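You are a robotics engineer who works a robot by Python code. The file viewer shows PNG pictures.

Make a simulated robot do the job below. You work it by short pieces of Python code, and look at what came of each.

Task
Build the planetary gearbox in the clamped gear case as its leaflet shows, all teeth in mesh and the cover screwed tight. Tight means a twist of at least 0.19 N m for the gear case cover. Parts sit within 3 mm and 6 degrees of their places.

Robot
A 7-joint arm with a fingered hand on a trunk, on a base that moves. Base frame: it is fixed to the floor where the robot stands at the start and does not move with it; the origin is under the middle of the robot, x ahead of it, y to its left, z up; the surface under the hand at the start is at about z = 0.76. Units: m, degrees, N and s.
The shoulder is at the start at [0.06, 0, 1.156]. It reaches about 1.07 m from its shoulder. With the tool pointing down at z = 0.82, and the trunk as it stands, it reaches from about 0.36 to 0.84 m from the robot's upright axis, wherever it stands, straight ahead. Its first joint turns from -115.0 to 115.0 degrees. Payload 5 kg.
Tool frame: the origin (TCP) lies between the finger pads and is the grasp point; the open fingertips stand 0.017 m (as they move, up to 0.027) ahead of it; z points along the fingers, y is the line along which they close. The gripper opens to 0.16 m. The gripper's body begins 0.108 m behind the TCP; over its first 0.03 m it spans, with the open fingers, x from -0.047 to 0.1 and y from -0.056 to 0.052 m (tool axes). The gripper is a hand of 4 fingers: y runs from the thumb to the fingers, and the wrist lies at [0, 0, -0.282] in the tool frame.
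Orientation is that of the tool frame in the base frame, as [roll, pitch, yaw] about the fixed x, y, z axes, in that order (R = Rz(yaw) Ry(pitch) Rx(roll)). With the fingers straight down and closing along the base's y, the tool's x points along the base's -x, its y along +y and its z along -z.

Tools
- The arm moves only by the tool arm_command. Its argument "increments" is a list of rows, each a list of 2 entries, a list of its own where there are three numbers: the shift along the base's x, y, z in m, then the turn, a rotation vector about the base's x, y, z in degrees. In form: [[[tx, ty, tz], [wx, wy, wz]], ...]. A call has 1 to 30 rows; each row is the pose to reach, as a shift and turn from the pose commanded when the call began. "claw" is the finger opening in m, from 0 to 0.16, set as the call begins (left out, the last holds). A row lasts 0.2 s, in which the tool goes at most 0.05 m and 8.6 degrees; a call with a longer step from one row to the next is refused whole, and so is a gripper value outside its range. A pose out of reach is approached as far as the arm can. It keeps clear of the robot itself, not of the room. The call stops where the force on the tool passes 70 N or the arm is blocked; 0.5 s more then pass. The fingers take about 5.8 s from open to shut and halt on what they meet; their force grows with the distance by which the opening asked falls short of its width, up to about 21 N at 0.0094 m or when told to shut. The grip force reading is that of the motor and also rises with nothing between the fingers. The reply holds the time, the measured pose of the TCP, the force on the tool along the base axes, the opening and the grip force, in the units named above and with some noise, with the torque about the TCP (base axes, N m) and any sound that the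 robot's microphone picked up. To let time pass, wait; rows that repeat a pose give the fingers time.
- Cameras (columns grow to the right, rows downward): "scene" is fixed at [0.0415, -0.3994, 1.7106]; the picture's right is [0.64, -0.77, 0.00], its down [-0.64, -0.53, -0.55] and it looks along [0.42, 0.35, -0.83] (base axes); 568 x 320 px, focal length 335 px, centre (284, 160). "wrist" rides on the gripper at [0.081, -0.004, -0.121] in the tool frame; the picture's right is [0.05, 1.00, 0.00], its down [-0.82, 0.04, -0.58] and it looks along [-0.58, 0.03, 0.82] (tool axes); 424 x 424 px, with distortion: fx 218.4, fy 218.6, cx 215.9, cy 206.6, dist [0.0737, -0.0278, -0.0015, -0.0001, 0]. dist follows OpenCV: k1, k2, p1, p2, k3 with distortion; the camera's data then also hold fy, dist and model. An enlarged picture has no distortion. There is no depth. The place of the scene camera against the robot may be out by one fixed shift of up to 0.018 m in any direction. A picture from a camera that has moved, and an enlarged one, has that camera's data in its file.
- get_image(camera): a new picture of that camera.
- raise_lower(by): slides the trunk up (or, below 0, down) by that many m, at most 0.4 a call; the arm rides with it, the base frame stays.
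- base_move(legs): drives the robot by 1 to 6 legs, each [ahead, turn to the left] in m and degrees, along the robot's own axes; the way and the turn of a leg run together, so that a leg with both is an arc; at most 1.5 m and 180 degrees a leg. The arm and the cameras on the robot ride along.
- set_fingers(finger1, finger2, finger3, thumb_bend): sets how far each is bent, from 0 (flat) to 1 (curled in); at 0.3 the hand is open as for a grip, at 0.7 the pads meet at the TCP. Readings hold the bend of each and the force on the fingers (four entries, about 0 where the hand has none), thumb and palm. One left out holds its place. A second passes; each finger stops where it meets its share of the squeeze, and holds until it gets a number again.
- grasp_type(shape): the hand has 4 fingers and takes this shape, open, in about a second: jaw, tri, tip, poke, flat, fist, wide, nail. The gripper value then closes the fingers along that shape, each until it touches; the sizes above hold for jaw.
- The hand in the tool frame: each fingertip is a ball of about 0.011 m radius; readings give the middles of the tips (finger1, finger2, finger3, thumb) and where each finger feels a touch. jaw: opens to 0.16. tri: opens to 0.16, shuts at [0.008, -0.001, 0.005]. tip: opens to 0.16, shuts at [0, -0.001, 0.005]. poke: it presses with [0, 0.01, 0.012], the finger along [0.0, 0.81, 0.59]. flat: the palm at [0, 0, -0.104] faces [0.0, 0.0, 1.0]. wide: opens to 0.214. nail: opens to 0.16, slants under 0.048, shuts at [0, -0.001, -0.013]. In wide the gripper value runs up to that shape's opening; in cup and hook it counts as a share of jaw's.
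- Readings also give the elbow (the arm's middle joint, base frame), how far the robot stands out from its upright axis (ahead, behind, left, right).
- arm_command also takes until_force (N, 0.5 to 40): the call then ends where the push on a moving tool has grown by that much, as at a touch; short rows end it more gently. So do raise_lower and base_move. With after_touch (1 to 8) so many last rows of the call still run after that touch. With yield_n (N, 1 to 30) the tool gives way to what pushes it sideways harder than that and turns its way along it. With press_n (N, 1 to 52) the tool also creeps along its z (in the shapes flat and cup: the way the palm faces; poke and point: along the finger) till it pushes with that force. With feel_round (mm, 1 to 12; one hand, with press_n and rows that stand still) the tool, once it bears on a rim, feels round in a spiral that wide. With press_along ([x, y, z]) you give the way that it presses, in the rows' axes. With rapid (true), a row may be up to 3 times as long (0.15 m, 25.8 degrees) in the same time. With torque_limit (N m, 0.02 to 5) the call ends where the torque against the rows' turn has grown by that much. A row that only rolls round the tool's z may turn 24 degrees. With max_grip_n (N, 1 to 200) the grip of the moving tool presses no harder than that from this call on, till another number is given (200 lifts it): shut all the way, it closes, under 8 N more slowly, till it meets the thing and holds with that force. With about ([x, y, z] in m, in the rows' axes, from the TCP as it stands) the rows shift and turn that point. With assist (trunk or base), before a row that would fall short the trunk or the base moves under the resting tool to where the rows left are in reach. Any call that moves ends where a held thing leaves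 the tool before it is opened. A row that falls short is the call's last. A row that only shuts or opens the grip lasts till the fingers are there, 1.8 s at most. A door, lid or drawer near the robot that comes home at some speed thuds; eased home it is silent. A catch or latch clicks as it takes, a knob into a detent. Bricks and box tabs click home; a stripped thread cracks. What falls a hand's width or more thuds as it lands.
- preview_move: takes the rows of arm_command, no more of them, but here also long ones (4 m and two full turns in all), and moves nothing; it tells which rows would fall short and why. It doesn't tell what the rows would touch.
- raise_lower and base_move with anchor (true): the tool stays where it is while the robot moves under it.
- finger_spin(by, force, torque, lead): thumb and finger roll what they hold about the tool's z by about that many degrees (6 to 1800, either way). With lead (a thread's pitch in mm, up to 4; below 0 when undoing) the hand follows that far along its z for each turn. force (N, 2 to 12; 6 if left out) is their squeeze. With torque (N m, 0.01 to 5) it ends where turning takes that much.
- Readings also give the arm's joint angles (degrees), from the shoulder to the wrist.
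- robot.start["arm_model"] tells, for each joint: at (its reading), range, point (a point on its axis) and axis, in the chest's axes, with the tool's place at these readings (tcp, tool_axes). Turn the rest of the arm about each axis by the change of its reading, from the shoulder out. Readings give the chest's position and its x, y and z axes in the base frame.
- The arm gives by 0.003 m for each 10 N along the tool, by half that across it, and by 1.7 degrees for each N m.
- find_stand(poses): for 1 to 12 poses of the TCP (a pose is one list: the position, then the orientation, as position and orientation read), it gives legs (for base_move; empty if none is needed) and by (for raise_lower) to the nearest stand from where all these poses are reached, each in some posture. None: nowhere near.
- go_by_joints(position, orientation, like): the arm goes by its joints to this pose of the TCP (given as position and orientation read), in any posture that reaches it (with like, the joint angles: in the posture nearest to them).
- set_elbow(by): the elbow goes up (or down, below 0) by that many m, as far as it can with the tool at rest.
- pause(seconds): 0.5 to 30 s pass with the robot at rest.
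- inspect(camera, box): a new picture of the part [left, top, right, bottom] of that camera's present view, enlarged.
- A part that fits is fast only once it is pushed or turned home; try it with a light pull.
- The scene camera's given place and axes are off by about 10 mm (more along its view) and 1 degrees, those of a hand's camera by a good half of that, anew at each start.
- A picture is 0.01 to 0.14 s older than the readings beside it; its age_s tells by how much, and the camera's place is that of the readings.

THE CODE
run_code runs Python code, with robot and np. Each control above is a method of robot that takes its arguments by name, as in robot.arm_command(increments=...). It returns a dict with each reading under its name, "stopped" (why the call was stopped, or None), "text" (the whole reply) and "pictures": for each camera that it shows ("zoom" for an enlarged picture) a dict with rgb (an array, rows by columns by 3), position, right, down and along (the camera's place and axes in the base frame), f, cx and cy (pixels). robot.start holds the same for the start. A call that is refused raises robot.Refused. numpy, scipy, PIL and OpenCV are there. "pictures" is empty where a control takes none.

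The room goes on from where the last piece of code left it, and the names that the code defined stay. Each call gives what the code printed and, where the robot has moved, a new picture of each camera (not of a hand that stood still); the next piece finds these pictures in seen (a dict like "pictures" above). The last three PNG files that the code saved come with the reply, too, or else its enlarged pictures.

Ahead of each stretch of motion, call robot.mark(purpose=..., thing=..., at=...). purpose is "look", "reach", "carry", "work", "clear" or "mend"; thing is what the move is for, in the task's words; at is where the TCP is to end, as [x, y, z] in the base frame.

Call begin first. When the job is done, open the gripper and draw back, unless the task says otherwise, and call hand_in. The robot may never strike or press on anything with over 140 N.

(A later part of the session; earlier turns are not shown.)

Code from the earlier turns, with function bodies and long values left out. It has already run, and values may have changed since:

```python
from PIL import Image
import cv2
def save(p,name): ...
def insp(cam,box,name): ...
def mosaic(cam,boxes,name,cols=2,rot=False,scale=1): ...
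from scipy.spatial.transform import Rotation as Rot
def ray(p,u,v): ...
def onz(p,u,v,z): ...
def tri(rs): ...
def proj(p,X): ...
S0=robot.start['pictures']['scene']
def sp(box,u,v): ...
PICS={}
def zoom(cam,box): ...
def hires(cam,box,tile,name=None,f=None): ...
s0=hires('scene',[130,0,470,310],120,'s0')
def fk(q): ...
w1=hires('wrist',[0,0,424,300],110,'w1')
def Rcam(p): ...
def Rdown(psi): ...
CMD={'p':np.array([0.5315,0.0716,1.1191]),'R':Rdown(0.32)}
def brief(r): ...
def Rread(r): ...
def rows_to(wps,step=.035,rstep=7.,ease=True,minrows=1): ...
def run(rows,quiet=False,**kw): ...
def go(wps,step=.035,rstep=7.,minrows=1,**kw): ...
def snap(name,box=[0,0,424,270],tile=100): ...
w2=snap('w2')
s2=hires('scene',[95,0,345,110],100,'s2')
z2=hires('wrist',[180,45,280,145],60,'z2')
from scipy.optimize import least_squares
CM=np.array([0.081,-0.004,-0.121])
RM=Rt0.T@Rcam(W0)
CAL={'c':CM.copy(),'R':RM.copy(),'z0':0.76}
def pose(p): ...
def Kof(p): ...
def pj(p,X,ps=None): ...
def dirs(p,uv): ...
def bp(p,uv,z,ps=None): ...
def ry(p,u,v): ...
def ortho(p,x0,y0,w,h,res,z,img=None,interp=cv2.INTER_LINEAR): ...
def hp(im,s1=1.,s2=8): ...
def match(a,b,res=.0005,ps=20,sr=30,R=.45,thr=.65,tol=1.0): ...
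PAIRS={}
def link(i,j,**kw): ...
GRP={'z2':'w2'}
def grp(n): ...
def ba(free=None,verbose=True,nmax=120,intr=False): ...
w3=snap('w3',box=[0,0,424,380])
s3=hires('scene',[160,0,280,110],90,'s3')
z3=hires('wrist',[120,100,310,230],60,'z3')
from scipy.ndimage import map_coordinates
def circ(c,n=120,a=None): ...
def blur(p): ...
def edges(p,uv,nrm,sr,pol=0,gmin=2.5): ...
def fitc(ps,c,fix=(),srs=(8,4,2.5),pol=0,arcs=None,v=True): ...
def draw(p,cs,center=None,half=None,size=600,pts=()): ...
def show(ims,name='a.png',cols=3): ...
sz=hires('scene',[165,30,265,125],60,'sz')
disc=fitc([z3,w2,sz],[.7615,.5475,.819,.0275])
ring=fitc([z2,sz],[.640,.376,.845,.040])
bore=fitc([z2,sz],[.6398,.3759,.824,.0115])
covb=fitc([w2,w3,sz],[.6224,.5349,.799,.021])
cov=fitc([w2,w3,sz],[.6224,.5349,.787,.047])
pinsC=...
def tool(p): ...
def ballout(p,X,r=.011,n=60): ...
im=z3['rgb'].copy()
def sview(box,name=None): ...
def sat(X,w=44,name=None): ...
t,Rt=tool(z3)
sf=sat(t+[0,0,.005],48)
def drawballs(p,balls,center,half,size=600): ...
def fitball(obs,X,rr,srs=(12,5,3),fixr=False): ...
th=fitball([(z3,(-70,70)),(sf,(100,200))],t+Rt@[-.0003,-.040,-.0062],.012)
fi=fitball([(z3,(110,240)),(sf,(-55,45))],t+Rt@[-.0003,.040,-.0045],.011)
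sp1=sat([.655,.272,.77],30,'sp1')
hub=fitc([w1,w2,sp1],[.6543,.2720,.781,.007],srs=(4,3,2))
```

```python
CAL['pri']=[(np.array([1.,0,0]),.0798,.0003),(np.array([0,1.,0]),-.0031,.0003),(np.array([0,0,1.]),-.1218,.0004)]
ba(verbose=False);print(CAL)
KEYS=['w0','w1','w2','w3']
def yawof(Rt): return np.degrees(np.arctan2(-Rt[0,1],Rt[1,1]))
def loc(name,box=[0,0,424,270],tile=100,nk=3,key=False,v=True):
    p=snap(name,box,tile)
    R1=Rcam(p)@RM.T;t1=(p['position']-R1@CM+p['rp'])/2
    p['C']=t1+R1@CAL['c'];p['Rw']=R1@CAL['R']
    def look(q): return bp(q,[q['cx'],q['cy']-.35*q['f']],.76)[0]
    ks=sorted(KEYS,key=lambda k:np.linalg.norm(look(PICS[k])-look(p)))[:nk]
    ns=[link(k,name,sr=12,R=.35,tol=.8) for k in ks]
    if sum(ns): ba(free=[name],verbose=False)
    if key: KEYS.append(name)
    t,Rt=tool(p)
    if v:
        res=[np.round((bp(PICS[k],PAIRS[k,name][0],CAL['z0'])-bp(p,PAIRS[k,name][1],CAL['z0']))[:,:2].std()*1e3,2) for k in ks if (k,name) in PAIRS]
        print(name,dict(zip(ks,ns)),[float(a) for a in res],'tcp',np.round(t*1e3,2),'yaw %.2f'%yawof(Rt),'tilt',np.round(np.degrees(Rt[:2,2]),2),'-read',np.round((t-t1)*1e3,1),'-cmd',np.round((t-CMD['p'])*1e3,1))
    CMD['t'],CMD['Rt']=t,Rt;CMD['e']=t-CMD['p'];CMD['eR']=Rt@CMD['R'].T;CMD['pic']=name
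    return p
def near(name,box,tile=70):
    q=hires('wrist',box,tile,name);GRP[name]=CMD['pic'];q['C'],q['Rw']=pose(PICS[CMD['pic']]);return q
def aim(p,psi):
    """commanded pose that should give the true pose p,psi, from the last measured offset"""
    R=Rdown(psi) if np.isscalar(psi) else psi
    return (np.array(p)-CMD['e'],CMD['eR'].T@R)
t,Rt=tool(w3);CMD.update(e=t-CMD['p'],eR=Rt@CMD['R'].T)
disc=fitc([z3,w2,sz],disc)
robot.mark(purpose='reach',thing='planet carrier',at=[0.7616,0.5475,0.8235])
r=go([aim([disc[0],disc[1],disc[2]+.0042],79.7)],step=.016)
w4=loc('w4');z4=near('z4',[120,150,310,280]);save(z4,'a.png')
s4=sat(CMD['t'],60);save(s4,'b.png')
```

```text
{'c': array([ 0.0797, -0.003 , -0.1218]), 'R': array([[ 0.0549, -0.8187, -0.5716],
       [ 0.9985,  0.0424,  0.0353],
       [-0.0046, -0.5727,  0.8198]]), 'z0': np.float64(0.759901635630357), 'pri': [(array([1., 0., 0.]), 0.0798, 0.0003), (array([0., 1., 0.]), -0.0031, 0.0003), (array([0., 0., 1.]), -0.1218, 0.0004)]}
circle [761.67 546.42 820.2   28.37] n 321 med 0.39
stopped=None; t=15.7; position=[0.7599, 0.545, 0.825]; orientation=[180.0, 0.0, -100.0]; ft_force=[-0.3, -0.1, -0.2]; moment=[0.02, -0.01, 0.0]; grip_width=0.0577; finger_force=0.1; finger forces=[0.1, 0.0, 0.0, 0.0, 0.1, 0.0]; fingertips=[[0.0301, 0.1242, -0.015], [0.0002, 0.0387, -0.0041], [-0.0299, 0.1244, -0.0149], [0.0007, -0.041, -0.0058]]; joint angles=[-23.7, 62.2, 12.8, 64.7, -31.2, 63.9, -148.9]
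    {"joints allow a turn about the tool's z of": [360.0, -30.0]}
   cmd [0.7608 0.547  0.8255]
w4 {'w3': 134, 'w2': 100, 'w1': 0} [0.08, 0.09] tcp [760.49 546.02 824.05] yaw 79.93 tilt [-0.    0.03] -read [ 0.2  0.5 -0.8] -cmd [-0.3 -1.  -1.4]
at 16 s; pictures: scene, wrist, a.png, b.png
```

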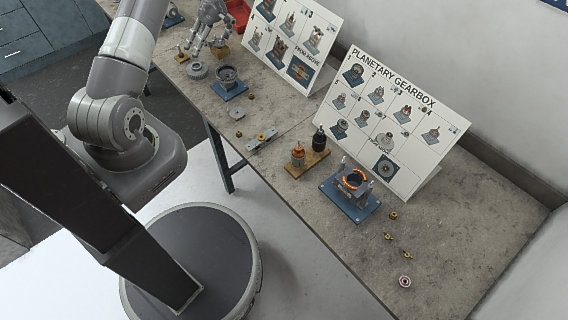

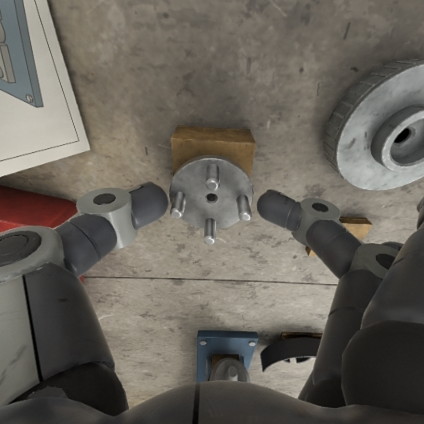

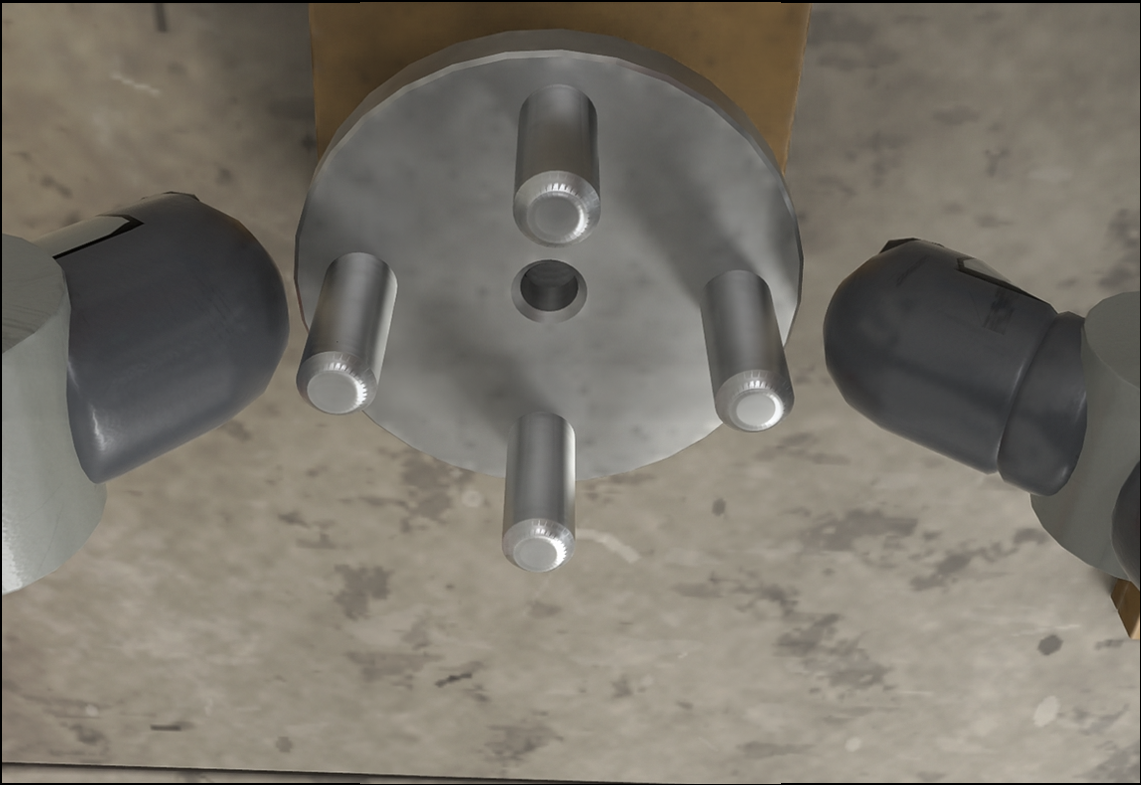

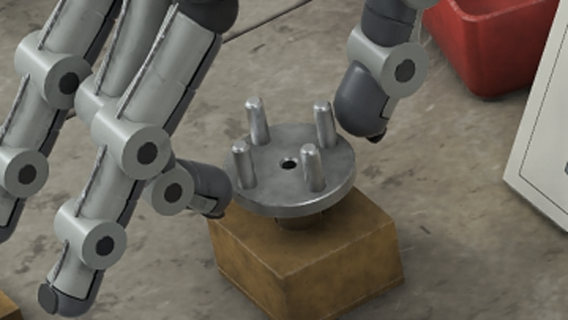

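```python
t,Rt=tool(w4)
u3=[(670,266),(821,443),(644,576),(492,416),(658,371)];u4=[(556,216),(755,409),(539,553),(334,391),(549,291)]
for a,b in zip(u3,u4):
    X,e=tri([ry(z3,*a),ry(z4,*b)]);print(X,np.round(e,5),Rt.T@(X-t))
obj=np.array([[-.021,0,0],[0,.021,0],[.021,0,0],[0,-.021,0],[0,0,-.02]])
def pnp(p,obj,uv,X0,R0):
    f=lambda x:(pj(p,X0+x[:3]*1e-3+obj@(Rot.from_rotvec(x[3:],degrees=True).as_matrix()@R0).T)-uv).ravel()
    s=least_squares(f,np.zeros(6));return X0+s.x[:3]*1e-3,Rot.from_rotvec(s.x[3:],degrees=True).as_matrix()@R0,abs(s.fun).max()
Rz=lambda a:Rot.from_euler('z',a,degrees=True).as_matrix()
X,R,e=pnp(z4,obj,np.array(u4),np.array([.7616,.547,.84]),Rz(80));print(X,Rot.from_matrix(R).as_euler('xyz',degrees=True),e,Rt.T@(X-t))
```

```text
[0.7581 0.5259 0.8407] [0. 0.] [ 0.0203 -0.0011 -0.0167]
[0.741  0.5504 0.8406] [0.0001 0.0001] [-0.0009  0.02   -0.0165]
[0.7654 0.5676 0.8403] [0.0001 0.0001] [-0.0222 -0.0011 -0.0162]
[0.7823 0.5425 0.8412] [0. 0.] [-0.0003 -0.0221 -0.0172]
[0.7616 0.5464 0.8209] [0. 0.] [-0.0006 -0.001   0.0031]
[0.7617 0.5465 0.8409] [ 0.1744  0.0601 79.9811] 0.8328249628085587 [-0.0006 -0.0011 -0.0168]
at 16 s; pictures: none, as the robot has not moved
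```

```python
r=go([aim([.7616,.5465,.8241],79.95)],claw=0,max_grip_n=10,minrows=4)
w5=loc('w5');z5=near('z5',[120,150,310,280]);save(z5,'a.png')
s5=sat(CMD['t'],60);save(s5,'b.png')
```

```text
stopped=None; t=17.6; position=[0.7617, 0.5467, 0.8242]; orientation=[179.9, 0.0, -99.9]; ft_force=[-1.0, -0.3, 0.8]; moment=[0.0, 0.05, -0.01]; grip_width=0.0462; finger_force=10.8; finger forces=[0.0, 9.7, 0.0, 0.0, 8.1, 0.0]; fingertips=[[0.0301, 0.099, 0.0021], [0.0003, 0.0315, -0.012], [-0.0302, 0.0997, 0.002], [0.0001, -0.0353, -0.012]]; joint angles=[-23.7, 62.4, 12.9, 64.2, -31.3, 64.3, -149.2]
    {'touch': [None, [-0.0009, 0.0235, -0.0113], None, [-0.0002, -0.0262, -0.0119]], "joints allow a turn about the tool's z of": [360.0, -30.0]}
   cmd [0.7619 0.5475 0.8255]
w5 {'w3': 133, 'w2': 93, 'w1': 0} [0.08, 0.09] tcp [761.14 547.17 823.76] yaw 79.97 tilt [-0.14  0.05] -read [0.4 0.3 0.3] -cmd [-0.8 -0.4 -1.7]
at 18 s; pictures: scene, wrist, a.png, b.png
```

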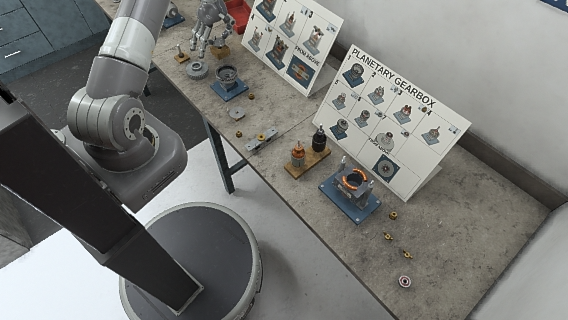

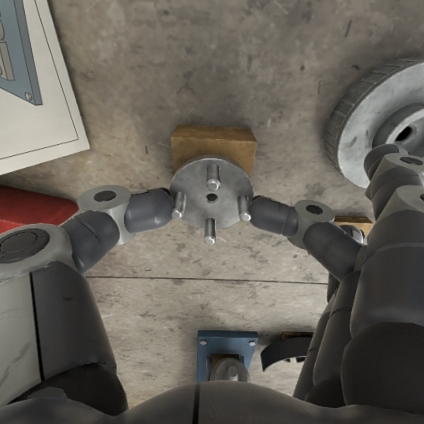

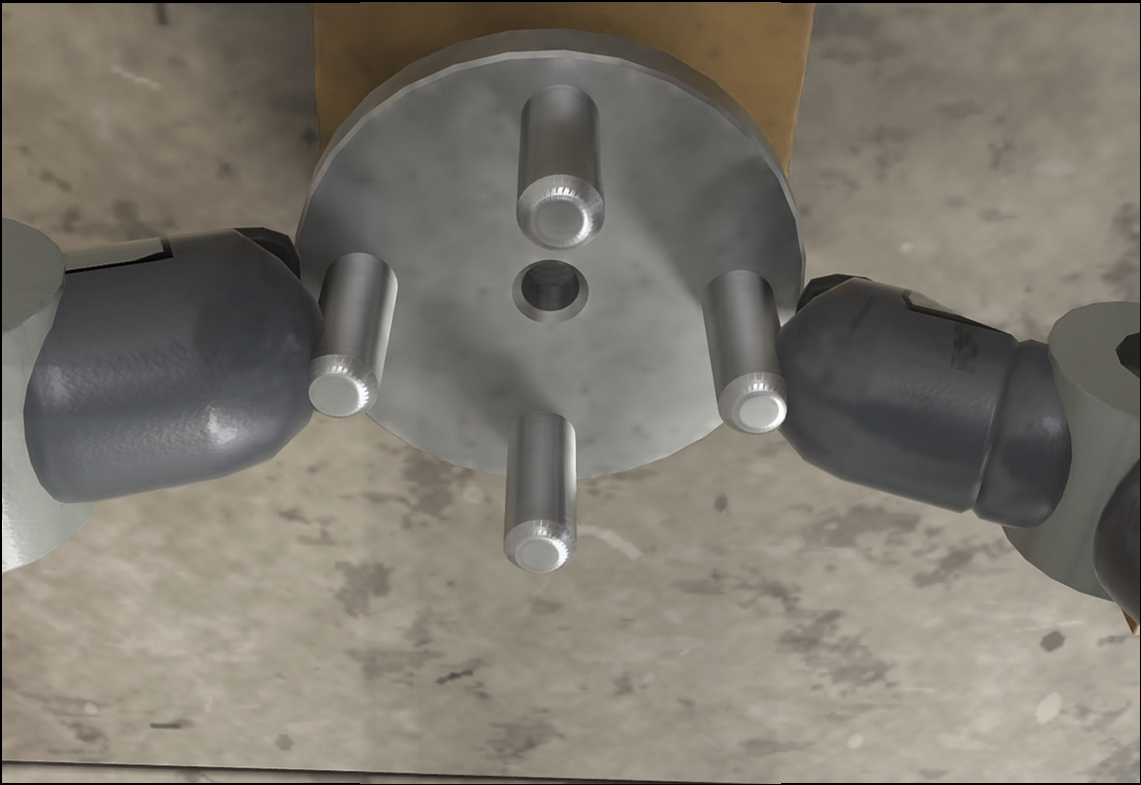

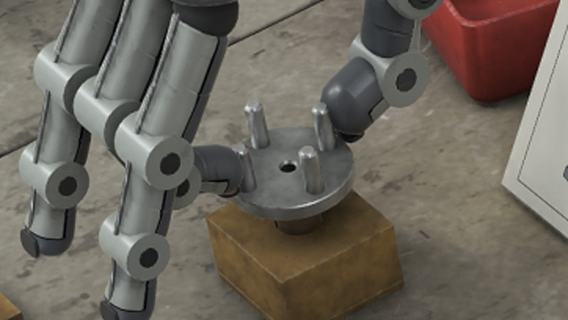

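```python
robot.mark(purpose='carry',thing='planet carrier',at=[0.640,0.376,0.848])
p0=CMD['p'].copy()
zs=[.003,.009,.018,.030,.045,.063,.083,.100,.112,.118]
r=run([[[0,0,z],[0,0,0]] for z in zs])
w6=loc('w6',box=[0,0,424,380],key=True);z6=near('z6',[120,130,310,280]);save(z6,'a.png')
s6=sat(CMD['t']-[0,0,.02],70,'s6');save(s6,'b.png')
z=hires('wrist',[110,320,310,390],50);Image.fromarray(z['rgb'][::-1,::-1]).save('c.png')
```

```text
stopped=stopped in row 5: the held thing left the tool; the commanded pose is now the measured one; t=18.7; position=[0.7629, 0.5479, 0.8558]; orientation=[-179.9, 0.0, -100.0]; ft_force=[-0.3, -0.5, 0.4]; moment=[0.0, 0.01, 0.02]; grip_width=0.0294; finger_force=0.2; finger forces=[0.0, 0.0, 0.0, 0.0, 0.0, 0.0]; fingertips=[[0.0301, 0.1098, -0.0045], [0.0007, 0.0224, -0.0127], [-0.0307, 0.1102, -0.0027], [0.0004, -0.0285, -0.0141]]; joint angles=[-23.6, 59.6, 13.1, 64.6, -31.8, 67.1, -150.2]
    {"joints allow a turn about the tool's z of": [360.0, -30.0], 'stopped in row 5': 'the held thing left the tool; the commanded pose is now the measured one'}
   cmd [0.7629 0.5479 0.8558]
w6 {'w3': 313, 'w2': 97, 'w1': 0} [0.07, 0.08] tcp [762.47 547.33 855.85] yaw 79.95 tilt [0.02 0.04] -read [-0.2 -0.4  0.5] -cmd [-0.4 -0.6  0. ]
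at 20 s; pictures: scene, wrist, a.png, b.png, c.png
```

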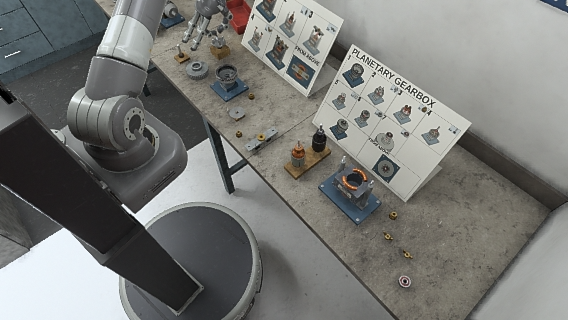

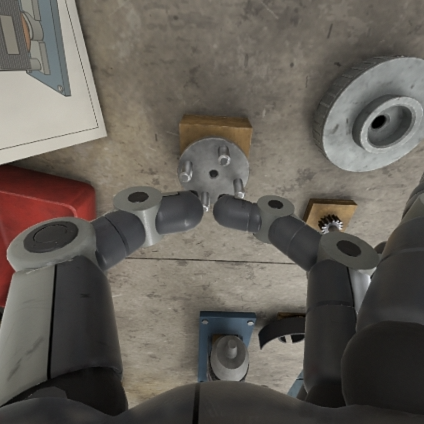

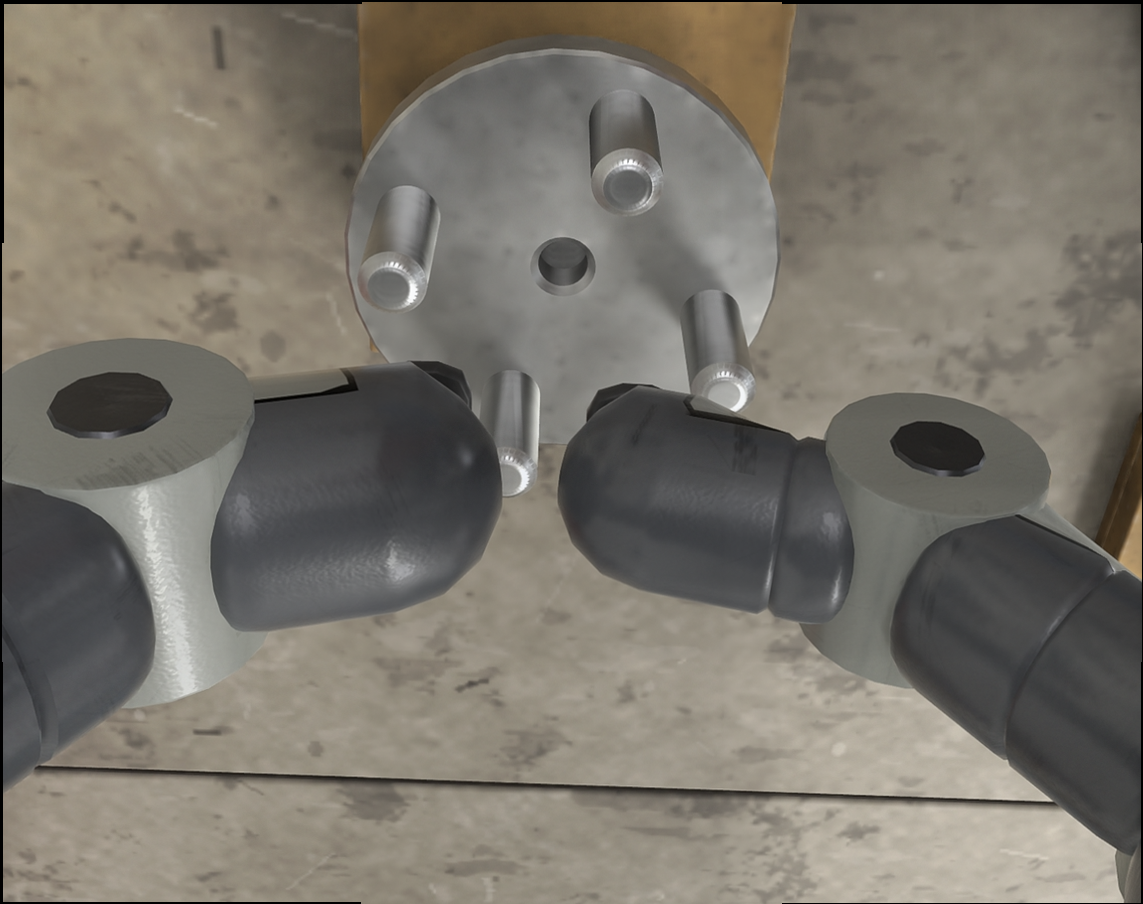

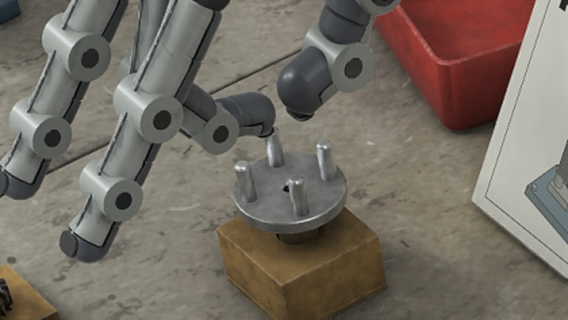

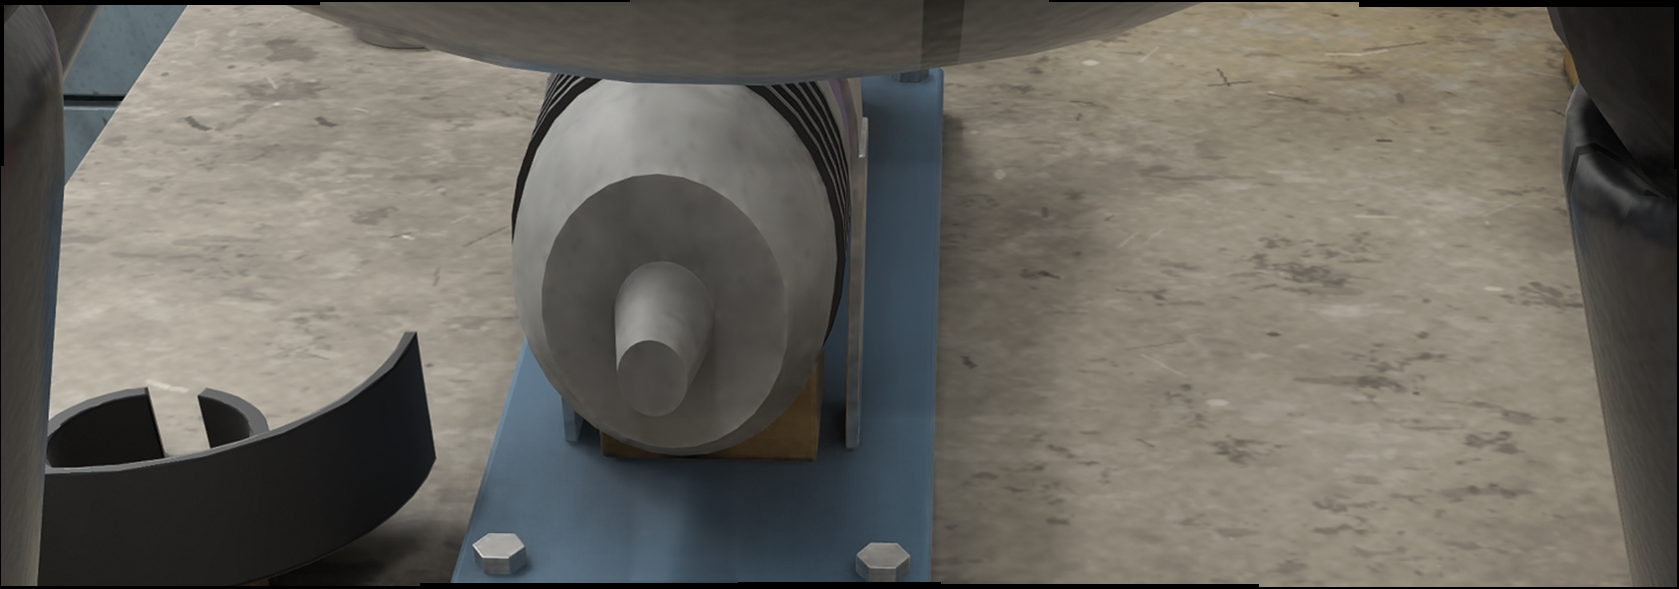

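```python
u6=np.array([(627,185),(725,391),(511,478),(392,286),(563,266)])
X,R,e=pnp(z6,obj,u6,np.array([.7616,.547,.84]),Rz(65));print(X,Rot.from_matrix(R).as_euler('xyz',degrees=True),e)
print(bp(z6,u6[:4],.8408),bp(z6,u6[4],.8208))
# leaflet's left edge
def line3(p,a,b,q,c,d):
    n1=np.cross(ry(p,*a)[1],ry(p,*b)[1]);n2=np.cross(ry(q,*c)[1],ry(q,*d)[1])
    return [np.linalg.solve([n1,n2,[0,0,1]],[n1@pose(p)[0],n2@pose(q)[0],z]) for z in(.76,.84,.95)]
print(line3(w3,(504,496),(5,610),s2,(832,250),(905,2)))
q=robot.get_image(camera='wrist')['pictures']['wrist'];save(zoom('wrist',[140,140,290,290]),'a.png');save(sat(CMD['t'],40),'b.png')
```

```text
[0.7619 0.5462 0.84  ] [ 0.0061 -0.6303 63.3492] 2.138748846221688
[[0.7525 0.5271 0.8408]
 [0.7433 0.5551 0.8408]
 [0.771  0.5648 0.8408]
 [0.7806 0.5362 0.8408]] [[0.7621 0.546  0.8208]]
[array([0.8632, 0.5231, 0.76  ]), array([0.9031, 0.5146, 0.84  ]), array([0.958 , 0.5028, 0.95  ])]
at 20 s; pictures: a.png, b.png
```

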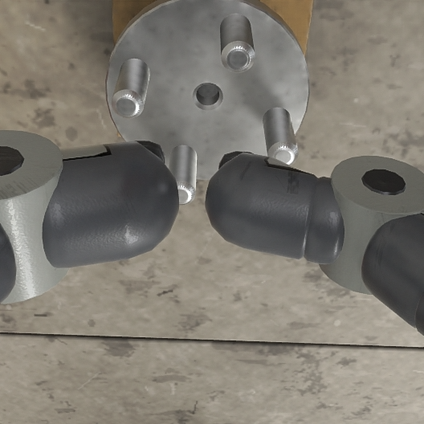

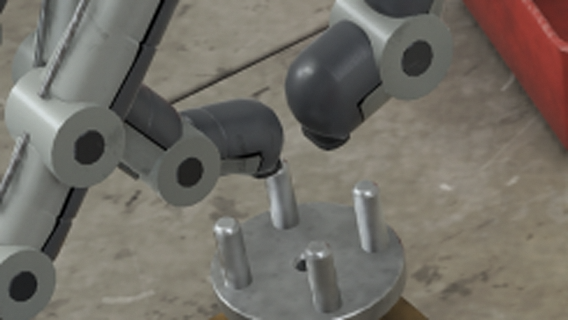

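```python
robot.mark(purpose='mend',thing='planet carrier',at=[0.7619,0.5459,0.837])
r=go([aim([.7619,.5459,.864],63.4)],claw=.06)
r=robot.grasp_type(shape='tip');brief(r)
rows=rows_to([aim([.7619,.5459,.8372],63.4)],minrows=14)
r=run(rows,claw=.060)
w7=loc('w7');z7=near('z7',[120,120,310,260]);save(z7,'a.png')
save(sat(CMD['t'],60),'b.png')
```

```text
stopped=None; t=21.2; position=[0.7612, 0.5446, 0.8648]; orientation=[180.0, 0.1, -116.8]; ft_force=[-0.1, -0.2, 0.1]; moment=[0.02, -0.04, -0.02]; grip_width=0.06; finger_force=0.2; finger forces=[0.0, 0.0, 0.1, 0.0, 0.0, 0.0]; fingertips=[[0.0301, 0.1243, -0.0138], [-0.0004, 0.0404, -0.0031], [-0.0293, 0.1239, -0.0142], [-0.0002, -0.0432, -0.0051]]; joint angles=[-25.0, 58.3, 10.2, 65.3, -28.7, 67.1, -135.1]
    {"joints allow a turn about the tool's z of": [360.0, -40.0]}
   cmd [0.7623 0.5465 0.864 ]
stopped=None; t=22.1; position=[0.7619, 0.5467, 0.864]; orientation=[180.0, 0.1, -116.7]; ft_force=[0.2, -0.7, 0.0]; moment=[0.01, -0.01, 0.0]; grip_width=0.1589; finger_force=0.0; finger forces=[0.0, 0.1, 0.0, 0.0, 0.0, 0.1]; fingertips=[[0.0301, 0.1243, -0.0138], [-0.0004, 0.0889, 0.0074], [-0.0293, 0.1239, -0.0142], [-0.0005, -0.0898, 0.0043]]; joint angles=[-25.0, 58.4, 10.3, 65.1, -28.7, 67.2, -135.2]
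stopped=None; t=27.0; position=[0.7608, 0.5477, 0.8384]; orientation=[180.0, 0.0, -116.7]; ft_force=[-0.6, 0.0, -0.5]; moment=[-0.02, -0.02, -0.04]; grip_width=0.0611; finger_force=0.0; finger forces=[0.1, 0.0, 0.0, 0.1, 0.1, 0.0]; fingertips=[[0.0296, 0.1252, -0.0143], [-0.0005, 0.04, 0.0061], [-0.0307, 0.1248, -0.015], [-0.0001, -0.043, 0.004]]; joint angles=[-25.1, 60.8, 10.3, 64.7, -28.5, 64.9, -134.2]
    {"joints allow a turn about the tool's z of": [360.0, -40.0]}
   cmd [0.7623 0.5465 0.8372]
w7 {'w6': 117, 'w3': 141, 'w2': 117} [0.08, 0.08, 0.08] tcp [761.62 547.2  837.94] yaw 63.30 tilt [0.09 0.05] -read [ 1.1  0.5 -0.4] -cmd [-0.7  0.7  0.8]
at 27 s; pictures: scene, wrist, a.png, b.png
```

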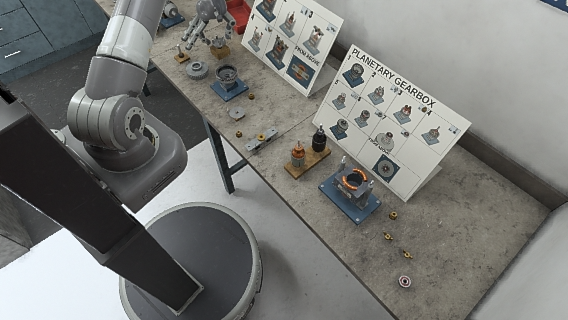

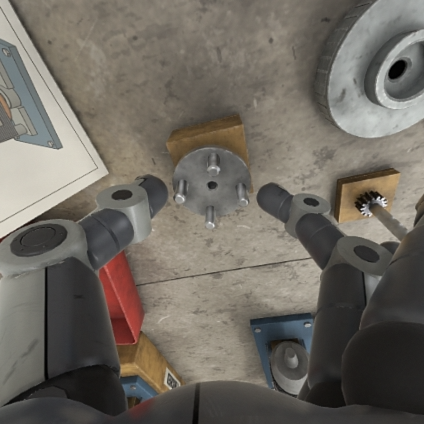

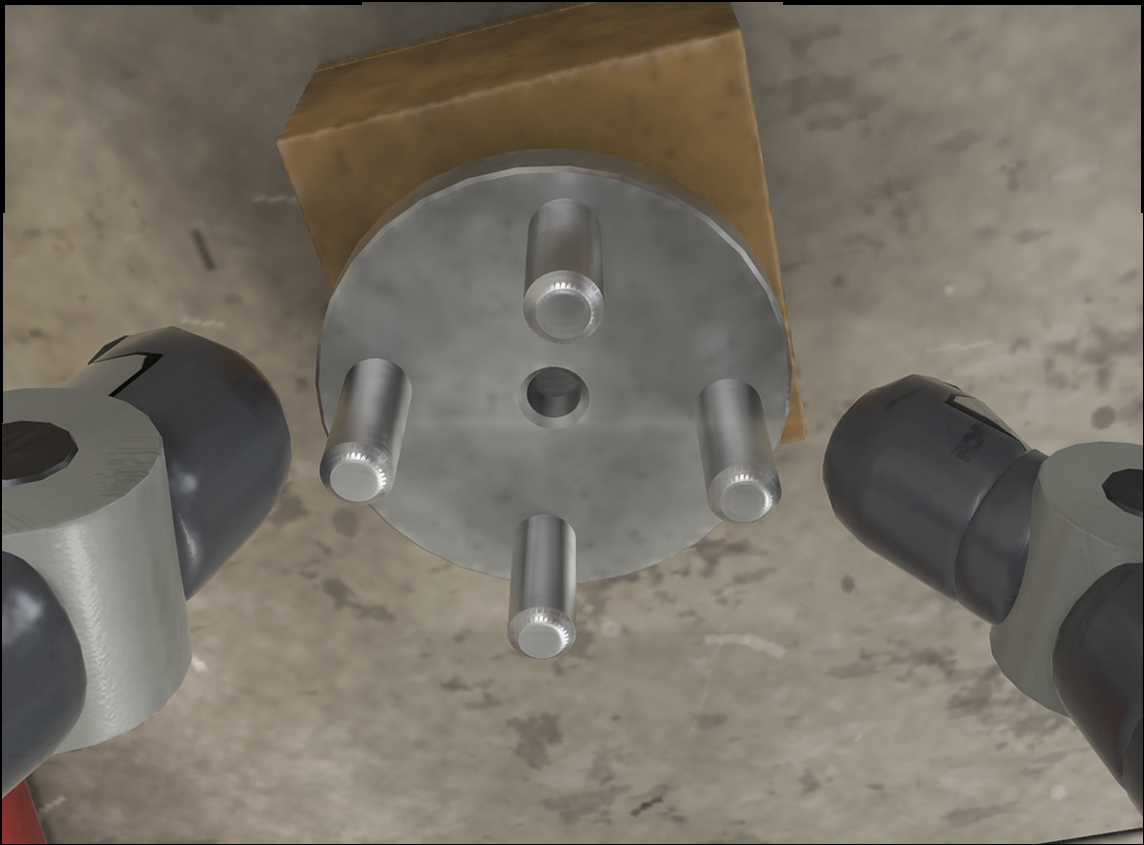

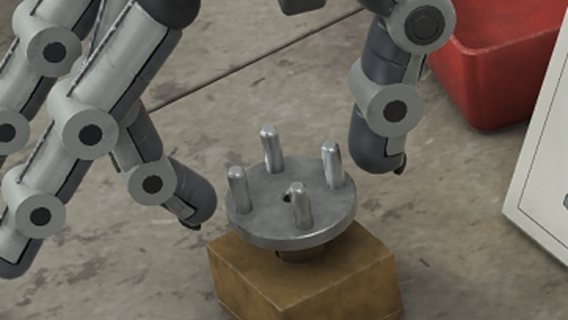

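```python
t,Rt=tool(w7)
u7=np.array([(563,313),(744,498),(541,641),(355,479),(554,397)])
X,R,e=pnp(z7,obj,u7,np.array([.7616,.547,.84]),Rz(65));print(X,Rot.from_matrix(R).as_euler('xyz',degrees=True),e,Rt.T@(X-t))
cc=bp(z7,u7[:4],.8408).mean(0);print(cc)
r=go([aim([cc[0],cc[1],.8372],63.4)],claw=.042,max_grip_n=14,minrows=4)
w8=loc('w8');z8=near('z8',[120,120,310,260]);save(z8,'a.png')
```

```text
[0.7622 0.5461 0.8406] [-0.048  -0.1897 62.7154] 1.5888105334164493 [ 0.0008 -0.001  -0.0027]
[0.7621 0.5459 0.8408]
stopped=None; t=29.1; position=[0.7627, 0.5451, 0.8374]; orientation=[179.9, 0.1, -116.7]; ft_force=[-1.0, 1.1, 2.2]; moment=[0.03, 0.07, -0.01]; grip_width=0.0458; finger_force=8.2; finger forces=[0.1, 9.2, 0.0, 0.0, 7.7, 0.0]; fingertips=[[0.0302, 0.0975, 0.0028], [0.0, 0.0327, 0.0067], [-0.0305, 0.102, 0.0011], [-0.0001, -0.035, 0.0044]]; joint angles=[-24.8, 60.8, 10.4, 64.8, -28.5, 64.8, -134.3]
    {'touch': [None, [-0.0012, 0.0248, 0.0064], None, [0.0, -0.0247, 0.0041]], "joints allow a turn about the tool's z of": [360.0, -40.0]}
   cmd [0.7628 0.5452 0.8364]
w8 {'w6': 112, 'w3': 133, 'w2': 108} [0.08, 0.07, 0.06] tcp [762.05 545.2  837.47] yaw 63.29 tilt [0.04 0.14] -read [-0.1  0.   0. ] -cmd [-0.8 -0.   1.1]
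at 29 s; pictures: scene, wrist, a.png
```

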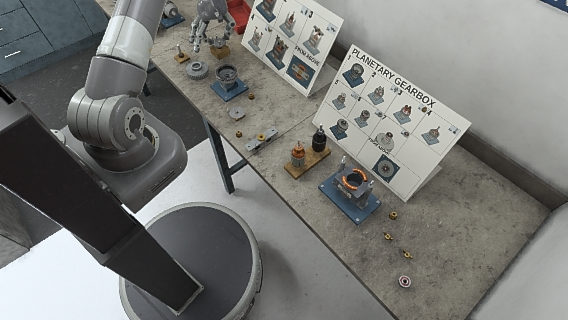

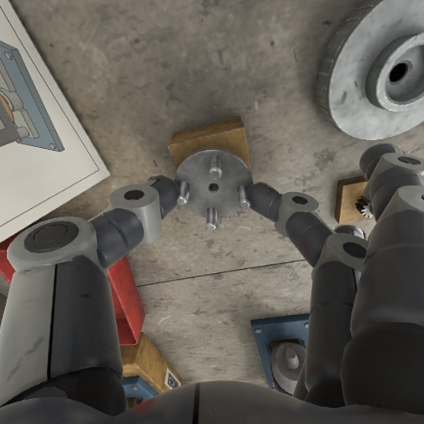

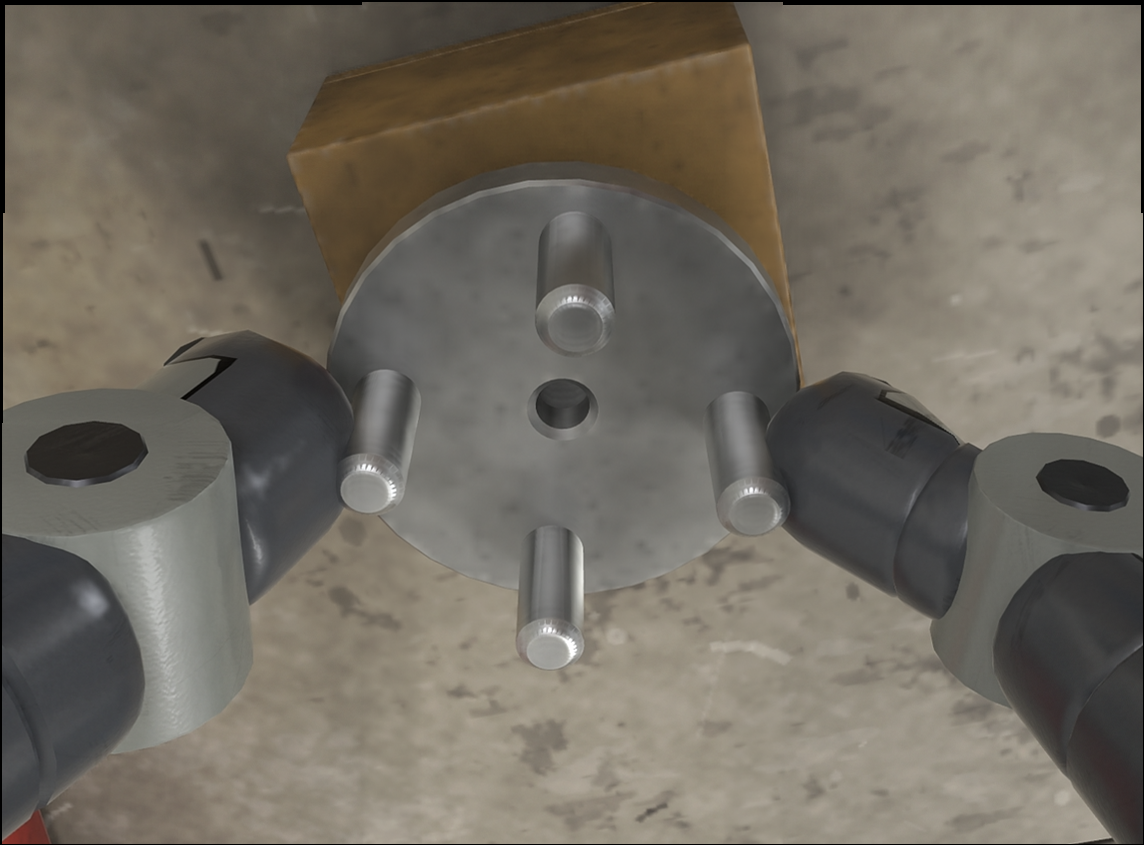

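```python
def track(pa,pb,uvs,hw=30,sr=60):
    A=cv2.cvtColor(pa['rgb'],cv2.COLOR_RGB2GRAY);B=cv2.cvtColor(pb['rgb'],cv2.COLOR_RGB2GRAY);out=[]
    for u,v in uvs:
        ui,vi=int(round(u)),int(round(v));ub=int(round(ui-pa['cx']+pb['cx']));vb=int(round(vi-pa['cy']+pb['cy']))
        x0=max(0,ub-hw-sr);y0=max(0,vb-hw-sr)
        c=cv2.matchTemplate(B[y0:vb+hw+sr+1,x0:ub+hw+sr+1],A[vi-hw:vi+hw+1,ui-hw:ui+hw+1],cv2.TM_CCOEFF_NORMED)
        y,x=np.unravel_index(c[1:-1,1:-1].argmax(),c[1:-1,1:-1].shape);x+=1;y+=1
        dx=(c[y,x-1]-c[y,x+1])/(2*(c[y,x-1]+c[y,x+1]-2*c[y,x]));dy=(c[y-1,x]-c[y+1,x])/(2*(c[y-1,x]+c[y+1,x]-2*c[y,x]))
        out.append([x0+x+dx+hw+u-ui,y0+y+dy+hw+v-vi])
    return np.array(out)
def carrier(z,u):
    t,Rt=tool(z);X,R,e=pnp(z,obj,u,t,Rz(yawof(Rt)))
    print('carrier',np.round(X*1e3,2),np.round(Rot.from_matrix(R).as_euler('xyz',degrees=True),2),'err %.1f'%e,'in tool',np.round(Rt.T@(X-t)*1e3,2));return X,R
u8=track(z7,z8,u7);carrier(z8,u8)
robot.mark(purpose='carry',thing='planet carrier',at=[0.640,0.376,0.864])
r=run([[[0,.0006,z],[0,0,0]] for z in (.001,.003,.0055,.008,.010)])
w9=loc('w9');z9=near('z9',[120,120,310,260]);save(z9,'a.png')
u9=track(z7,z9,u7);carrier(z9,u9)
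```

```text
carrier [762.14 545.7  840.5 ] [ 0.01 -0.49 62.41] err 1.7 in tool [-0.49  0.14 -3.03]
stopped=None; t=30.5; position=[0.7619, 0.546, 0.8463]; orientation=[179.9, 0.1, -116.7]; ft_force=[-1.0, 0.8, -2.9]; moment=[0.04, 0.03, -0.02]; grip_width=0.0458; finger_force=8.6; finger forces=[0.0, 8.0, 0.1, 0.0, 7.3, 0.0]; fingertips=[[0.0307, 0.0941, 0.0051], [0.0, 0.0327, 0.0067], [-0.0302, 0.0944, 0.0044], [-0.0001, -0.035, 0.0044]]; joint angles=[-24.8, 60.0, 10.5, 64.9, -28.6, 65.7, -134.6]
    {'touch': [None, [-0.0006, 0.025, 0.0061], None, [0.0008, -0.0254, 0.0039]], "joints allow a turn about the tool's z of": [360.0, -40.0]}
   cmd [0.7628 0.5458 0.8464]
w9 {'w6': 120, 'w3': 133, 'w2': 114} [0.08, 0.06, 0.07] tcp [762.14 545.58 846.79] yaw 63.28 tilt [0.02 0.12] -read [ 0.2 -0.1  0.4] -cmd [-0.7 -0.2  0.4]
carrier [762.11 546.14 849.13] [-0.18 -0.13 62.39] err 1.7 in tool [-0.49  0.28 -2.34]
at 30 s; pictures: scene, wrist, a.png
```

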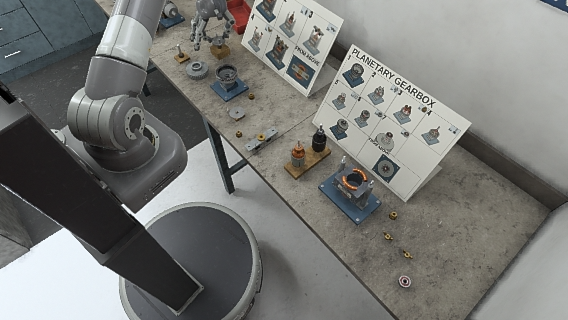

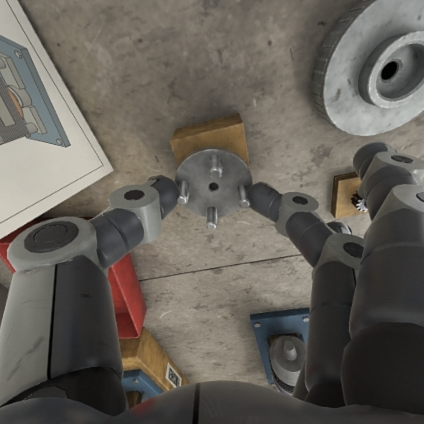

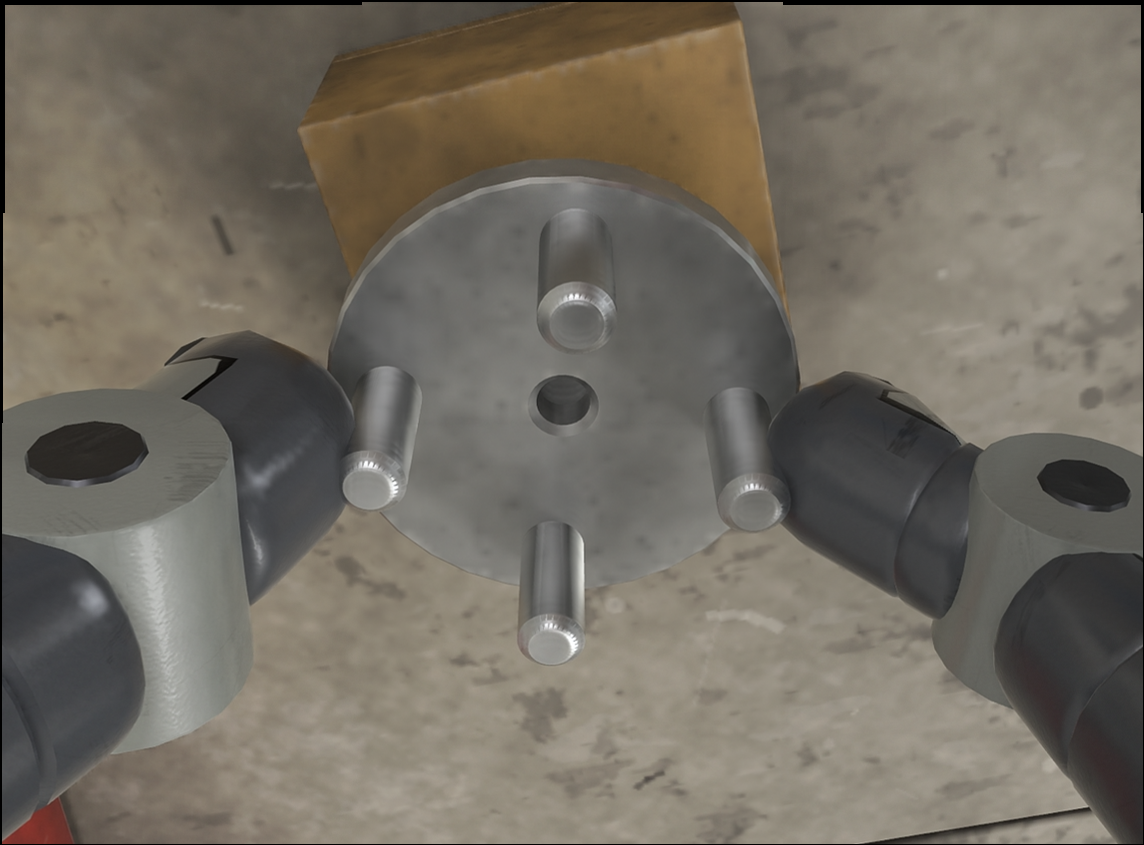

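```python
r=run([[[-.0003,.0003,z],[0,0,0]] for z in np.arange(1,8)*.005],until_force=5)
w10=loc('w10',key=True);z10=near('z10',[120,90,310,230]);save(z10,'a.png')
u10=track(z7,z10,u7);X,R=carrier(z10,u10)
s10=sat(X-[0,0,.04],64,'s10')
show([draw(s10,[[X[0],X[1],X[2]-d,.009] for d in(.04,.06,.08)],center=np.array([284,160]),half=160,size=900)],'b.png')
```

```text
stopped=None; t=32.5; position=[0.761, 0.545, 0.8814]; orientation=[180.0, 0.1, -116.7]; ft_force=[0.1, -0.4, -2.2]; moment=[0.01, 0.02, -0.04]; grip_width=0.0458; finger_force=7.9; finger forces=[0.1, 7.7, 0.1, 0.0, 7.6, 0.0]; fingertips=[[0.0307, 0.0941, 0.0051], [0.0, 0.0327, 0.0067], [-0.0302, 0.0944, 0.0044], [-0.0001, -0.035, 0.0044]]; joint angles=[-24.7, 56.9, 10.6, 65.4, -29.3, 68.7, -135.7]
    {'touch': [None, [-0.0003, 0.0253, 0.0055], None, [0.0005, -0.0251, 0.0042]], "joints allow a turn about the tool's z of": [360.0, -40.0]}
   cmd [0.7625 0.5461 0.8814]
w10 {'w3': 165, 'w6': 156, 'w2': 122} [0.06, 0.07, 0.07] tcp [761.49 545.   881.31] yaw 63.28 tilt [0.07 0.06] -read [ 0.  -0.2 -0. ] -cmd [-1.1 -1.1 -0.1]
carrier [762.01 548.51 877.69] [ 0.16  5.41 65.52] err 22.4 in tool [-3.36  1.12  3.62]
at 33 s; pictures: scene, wrist, a.png, b.png
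```

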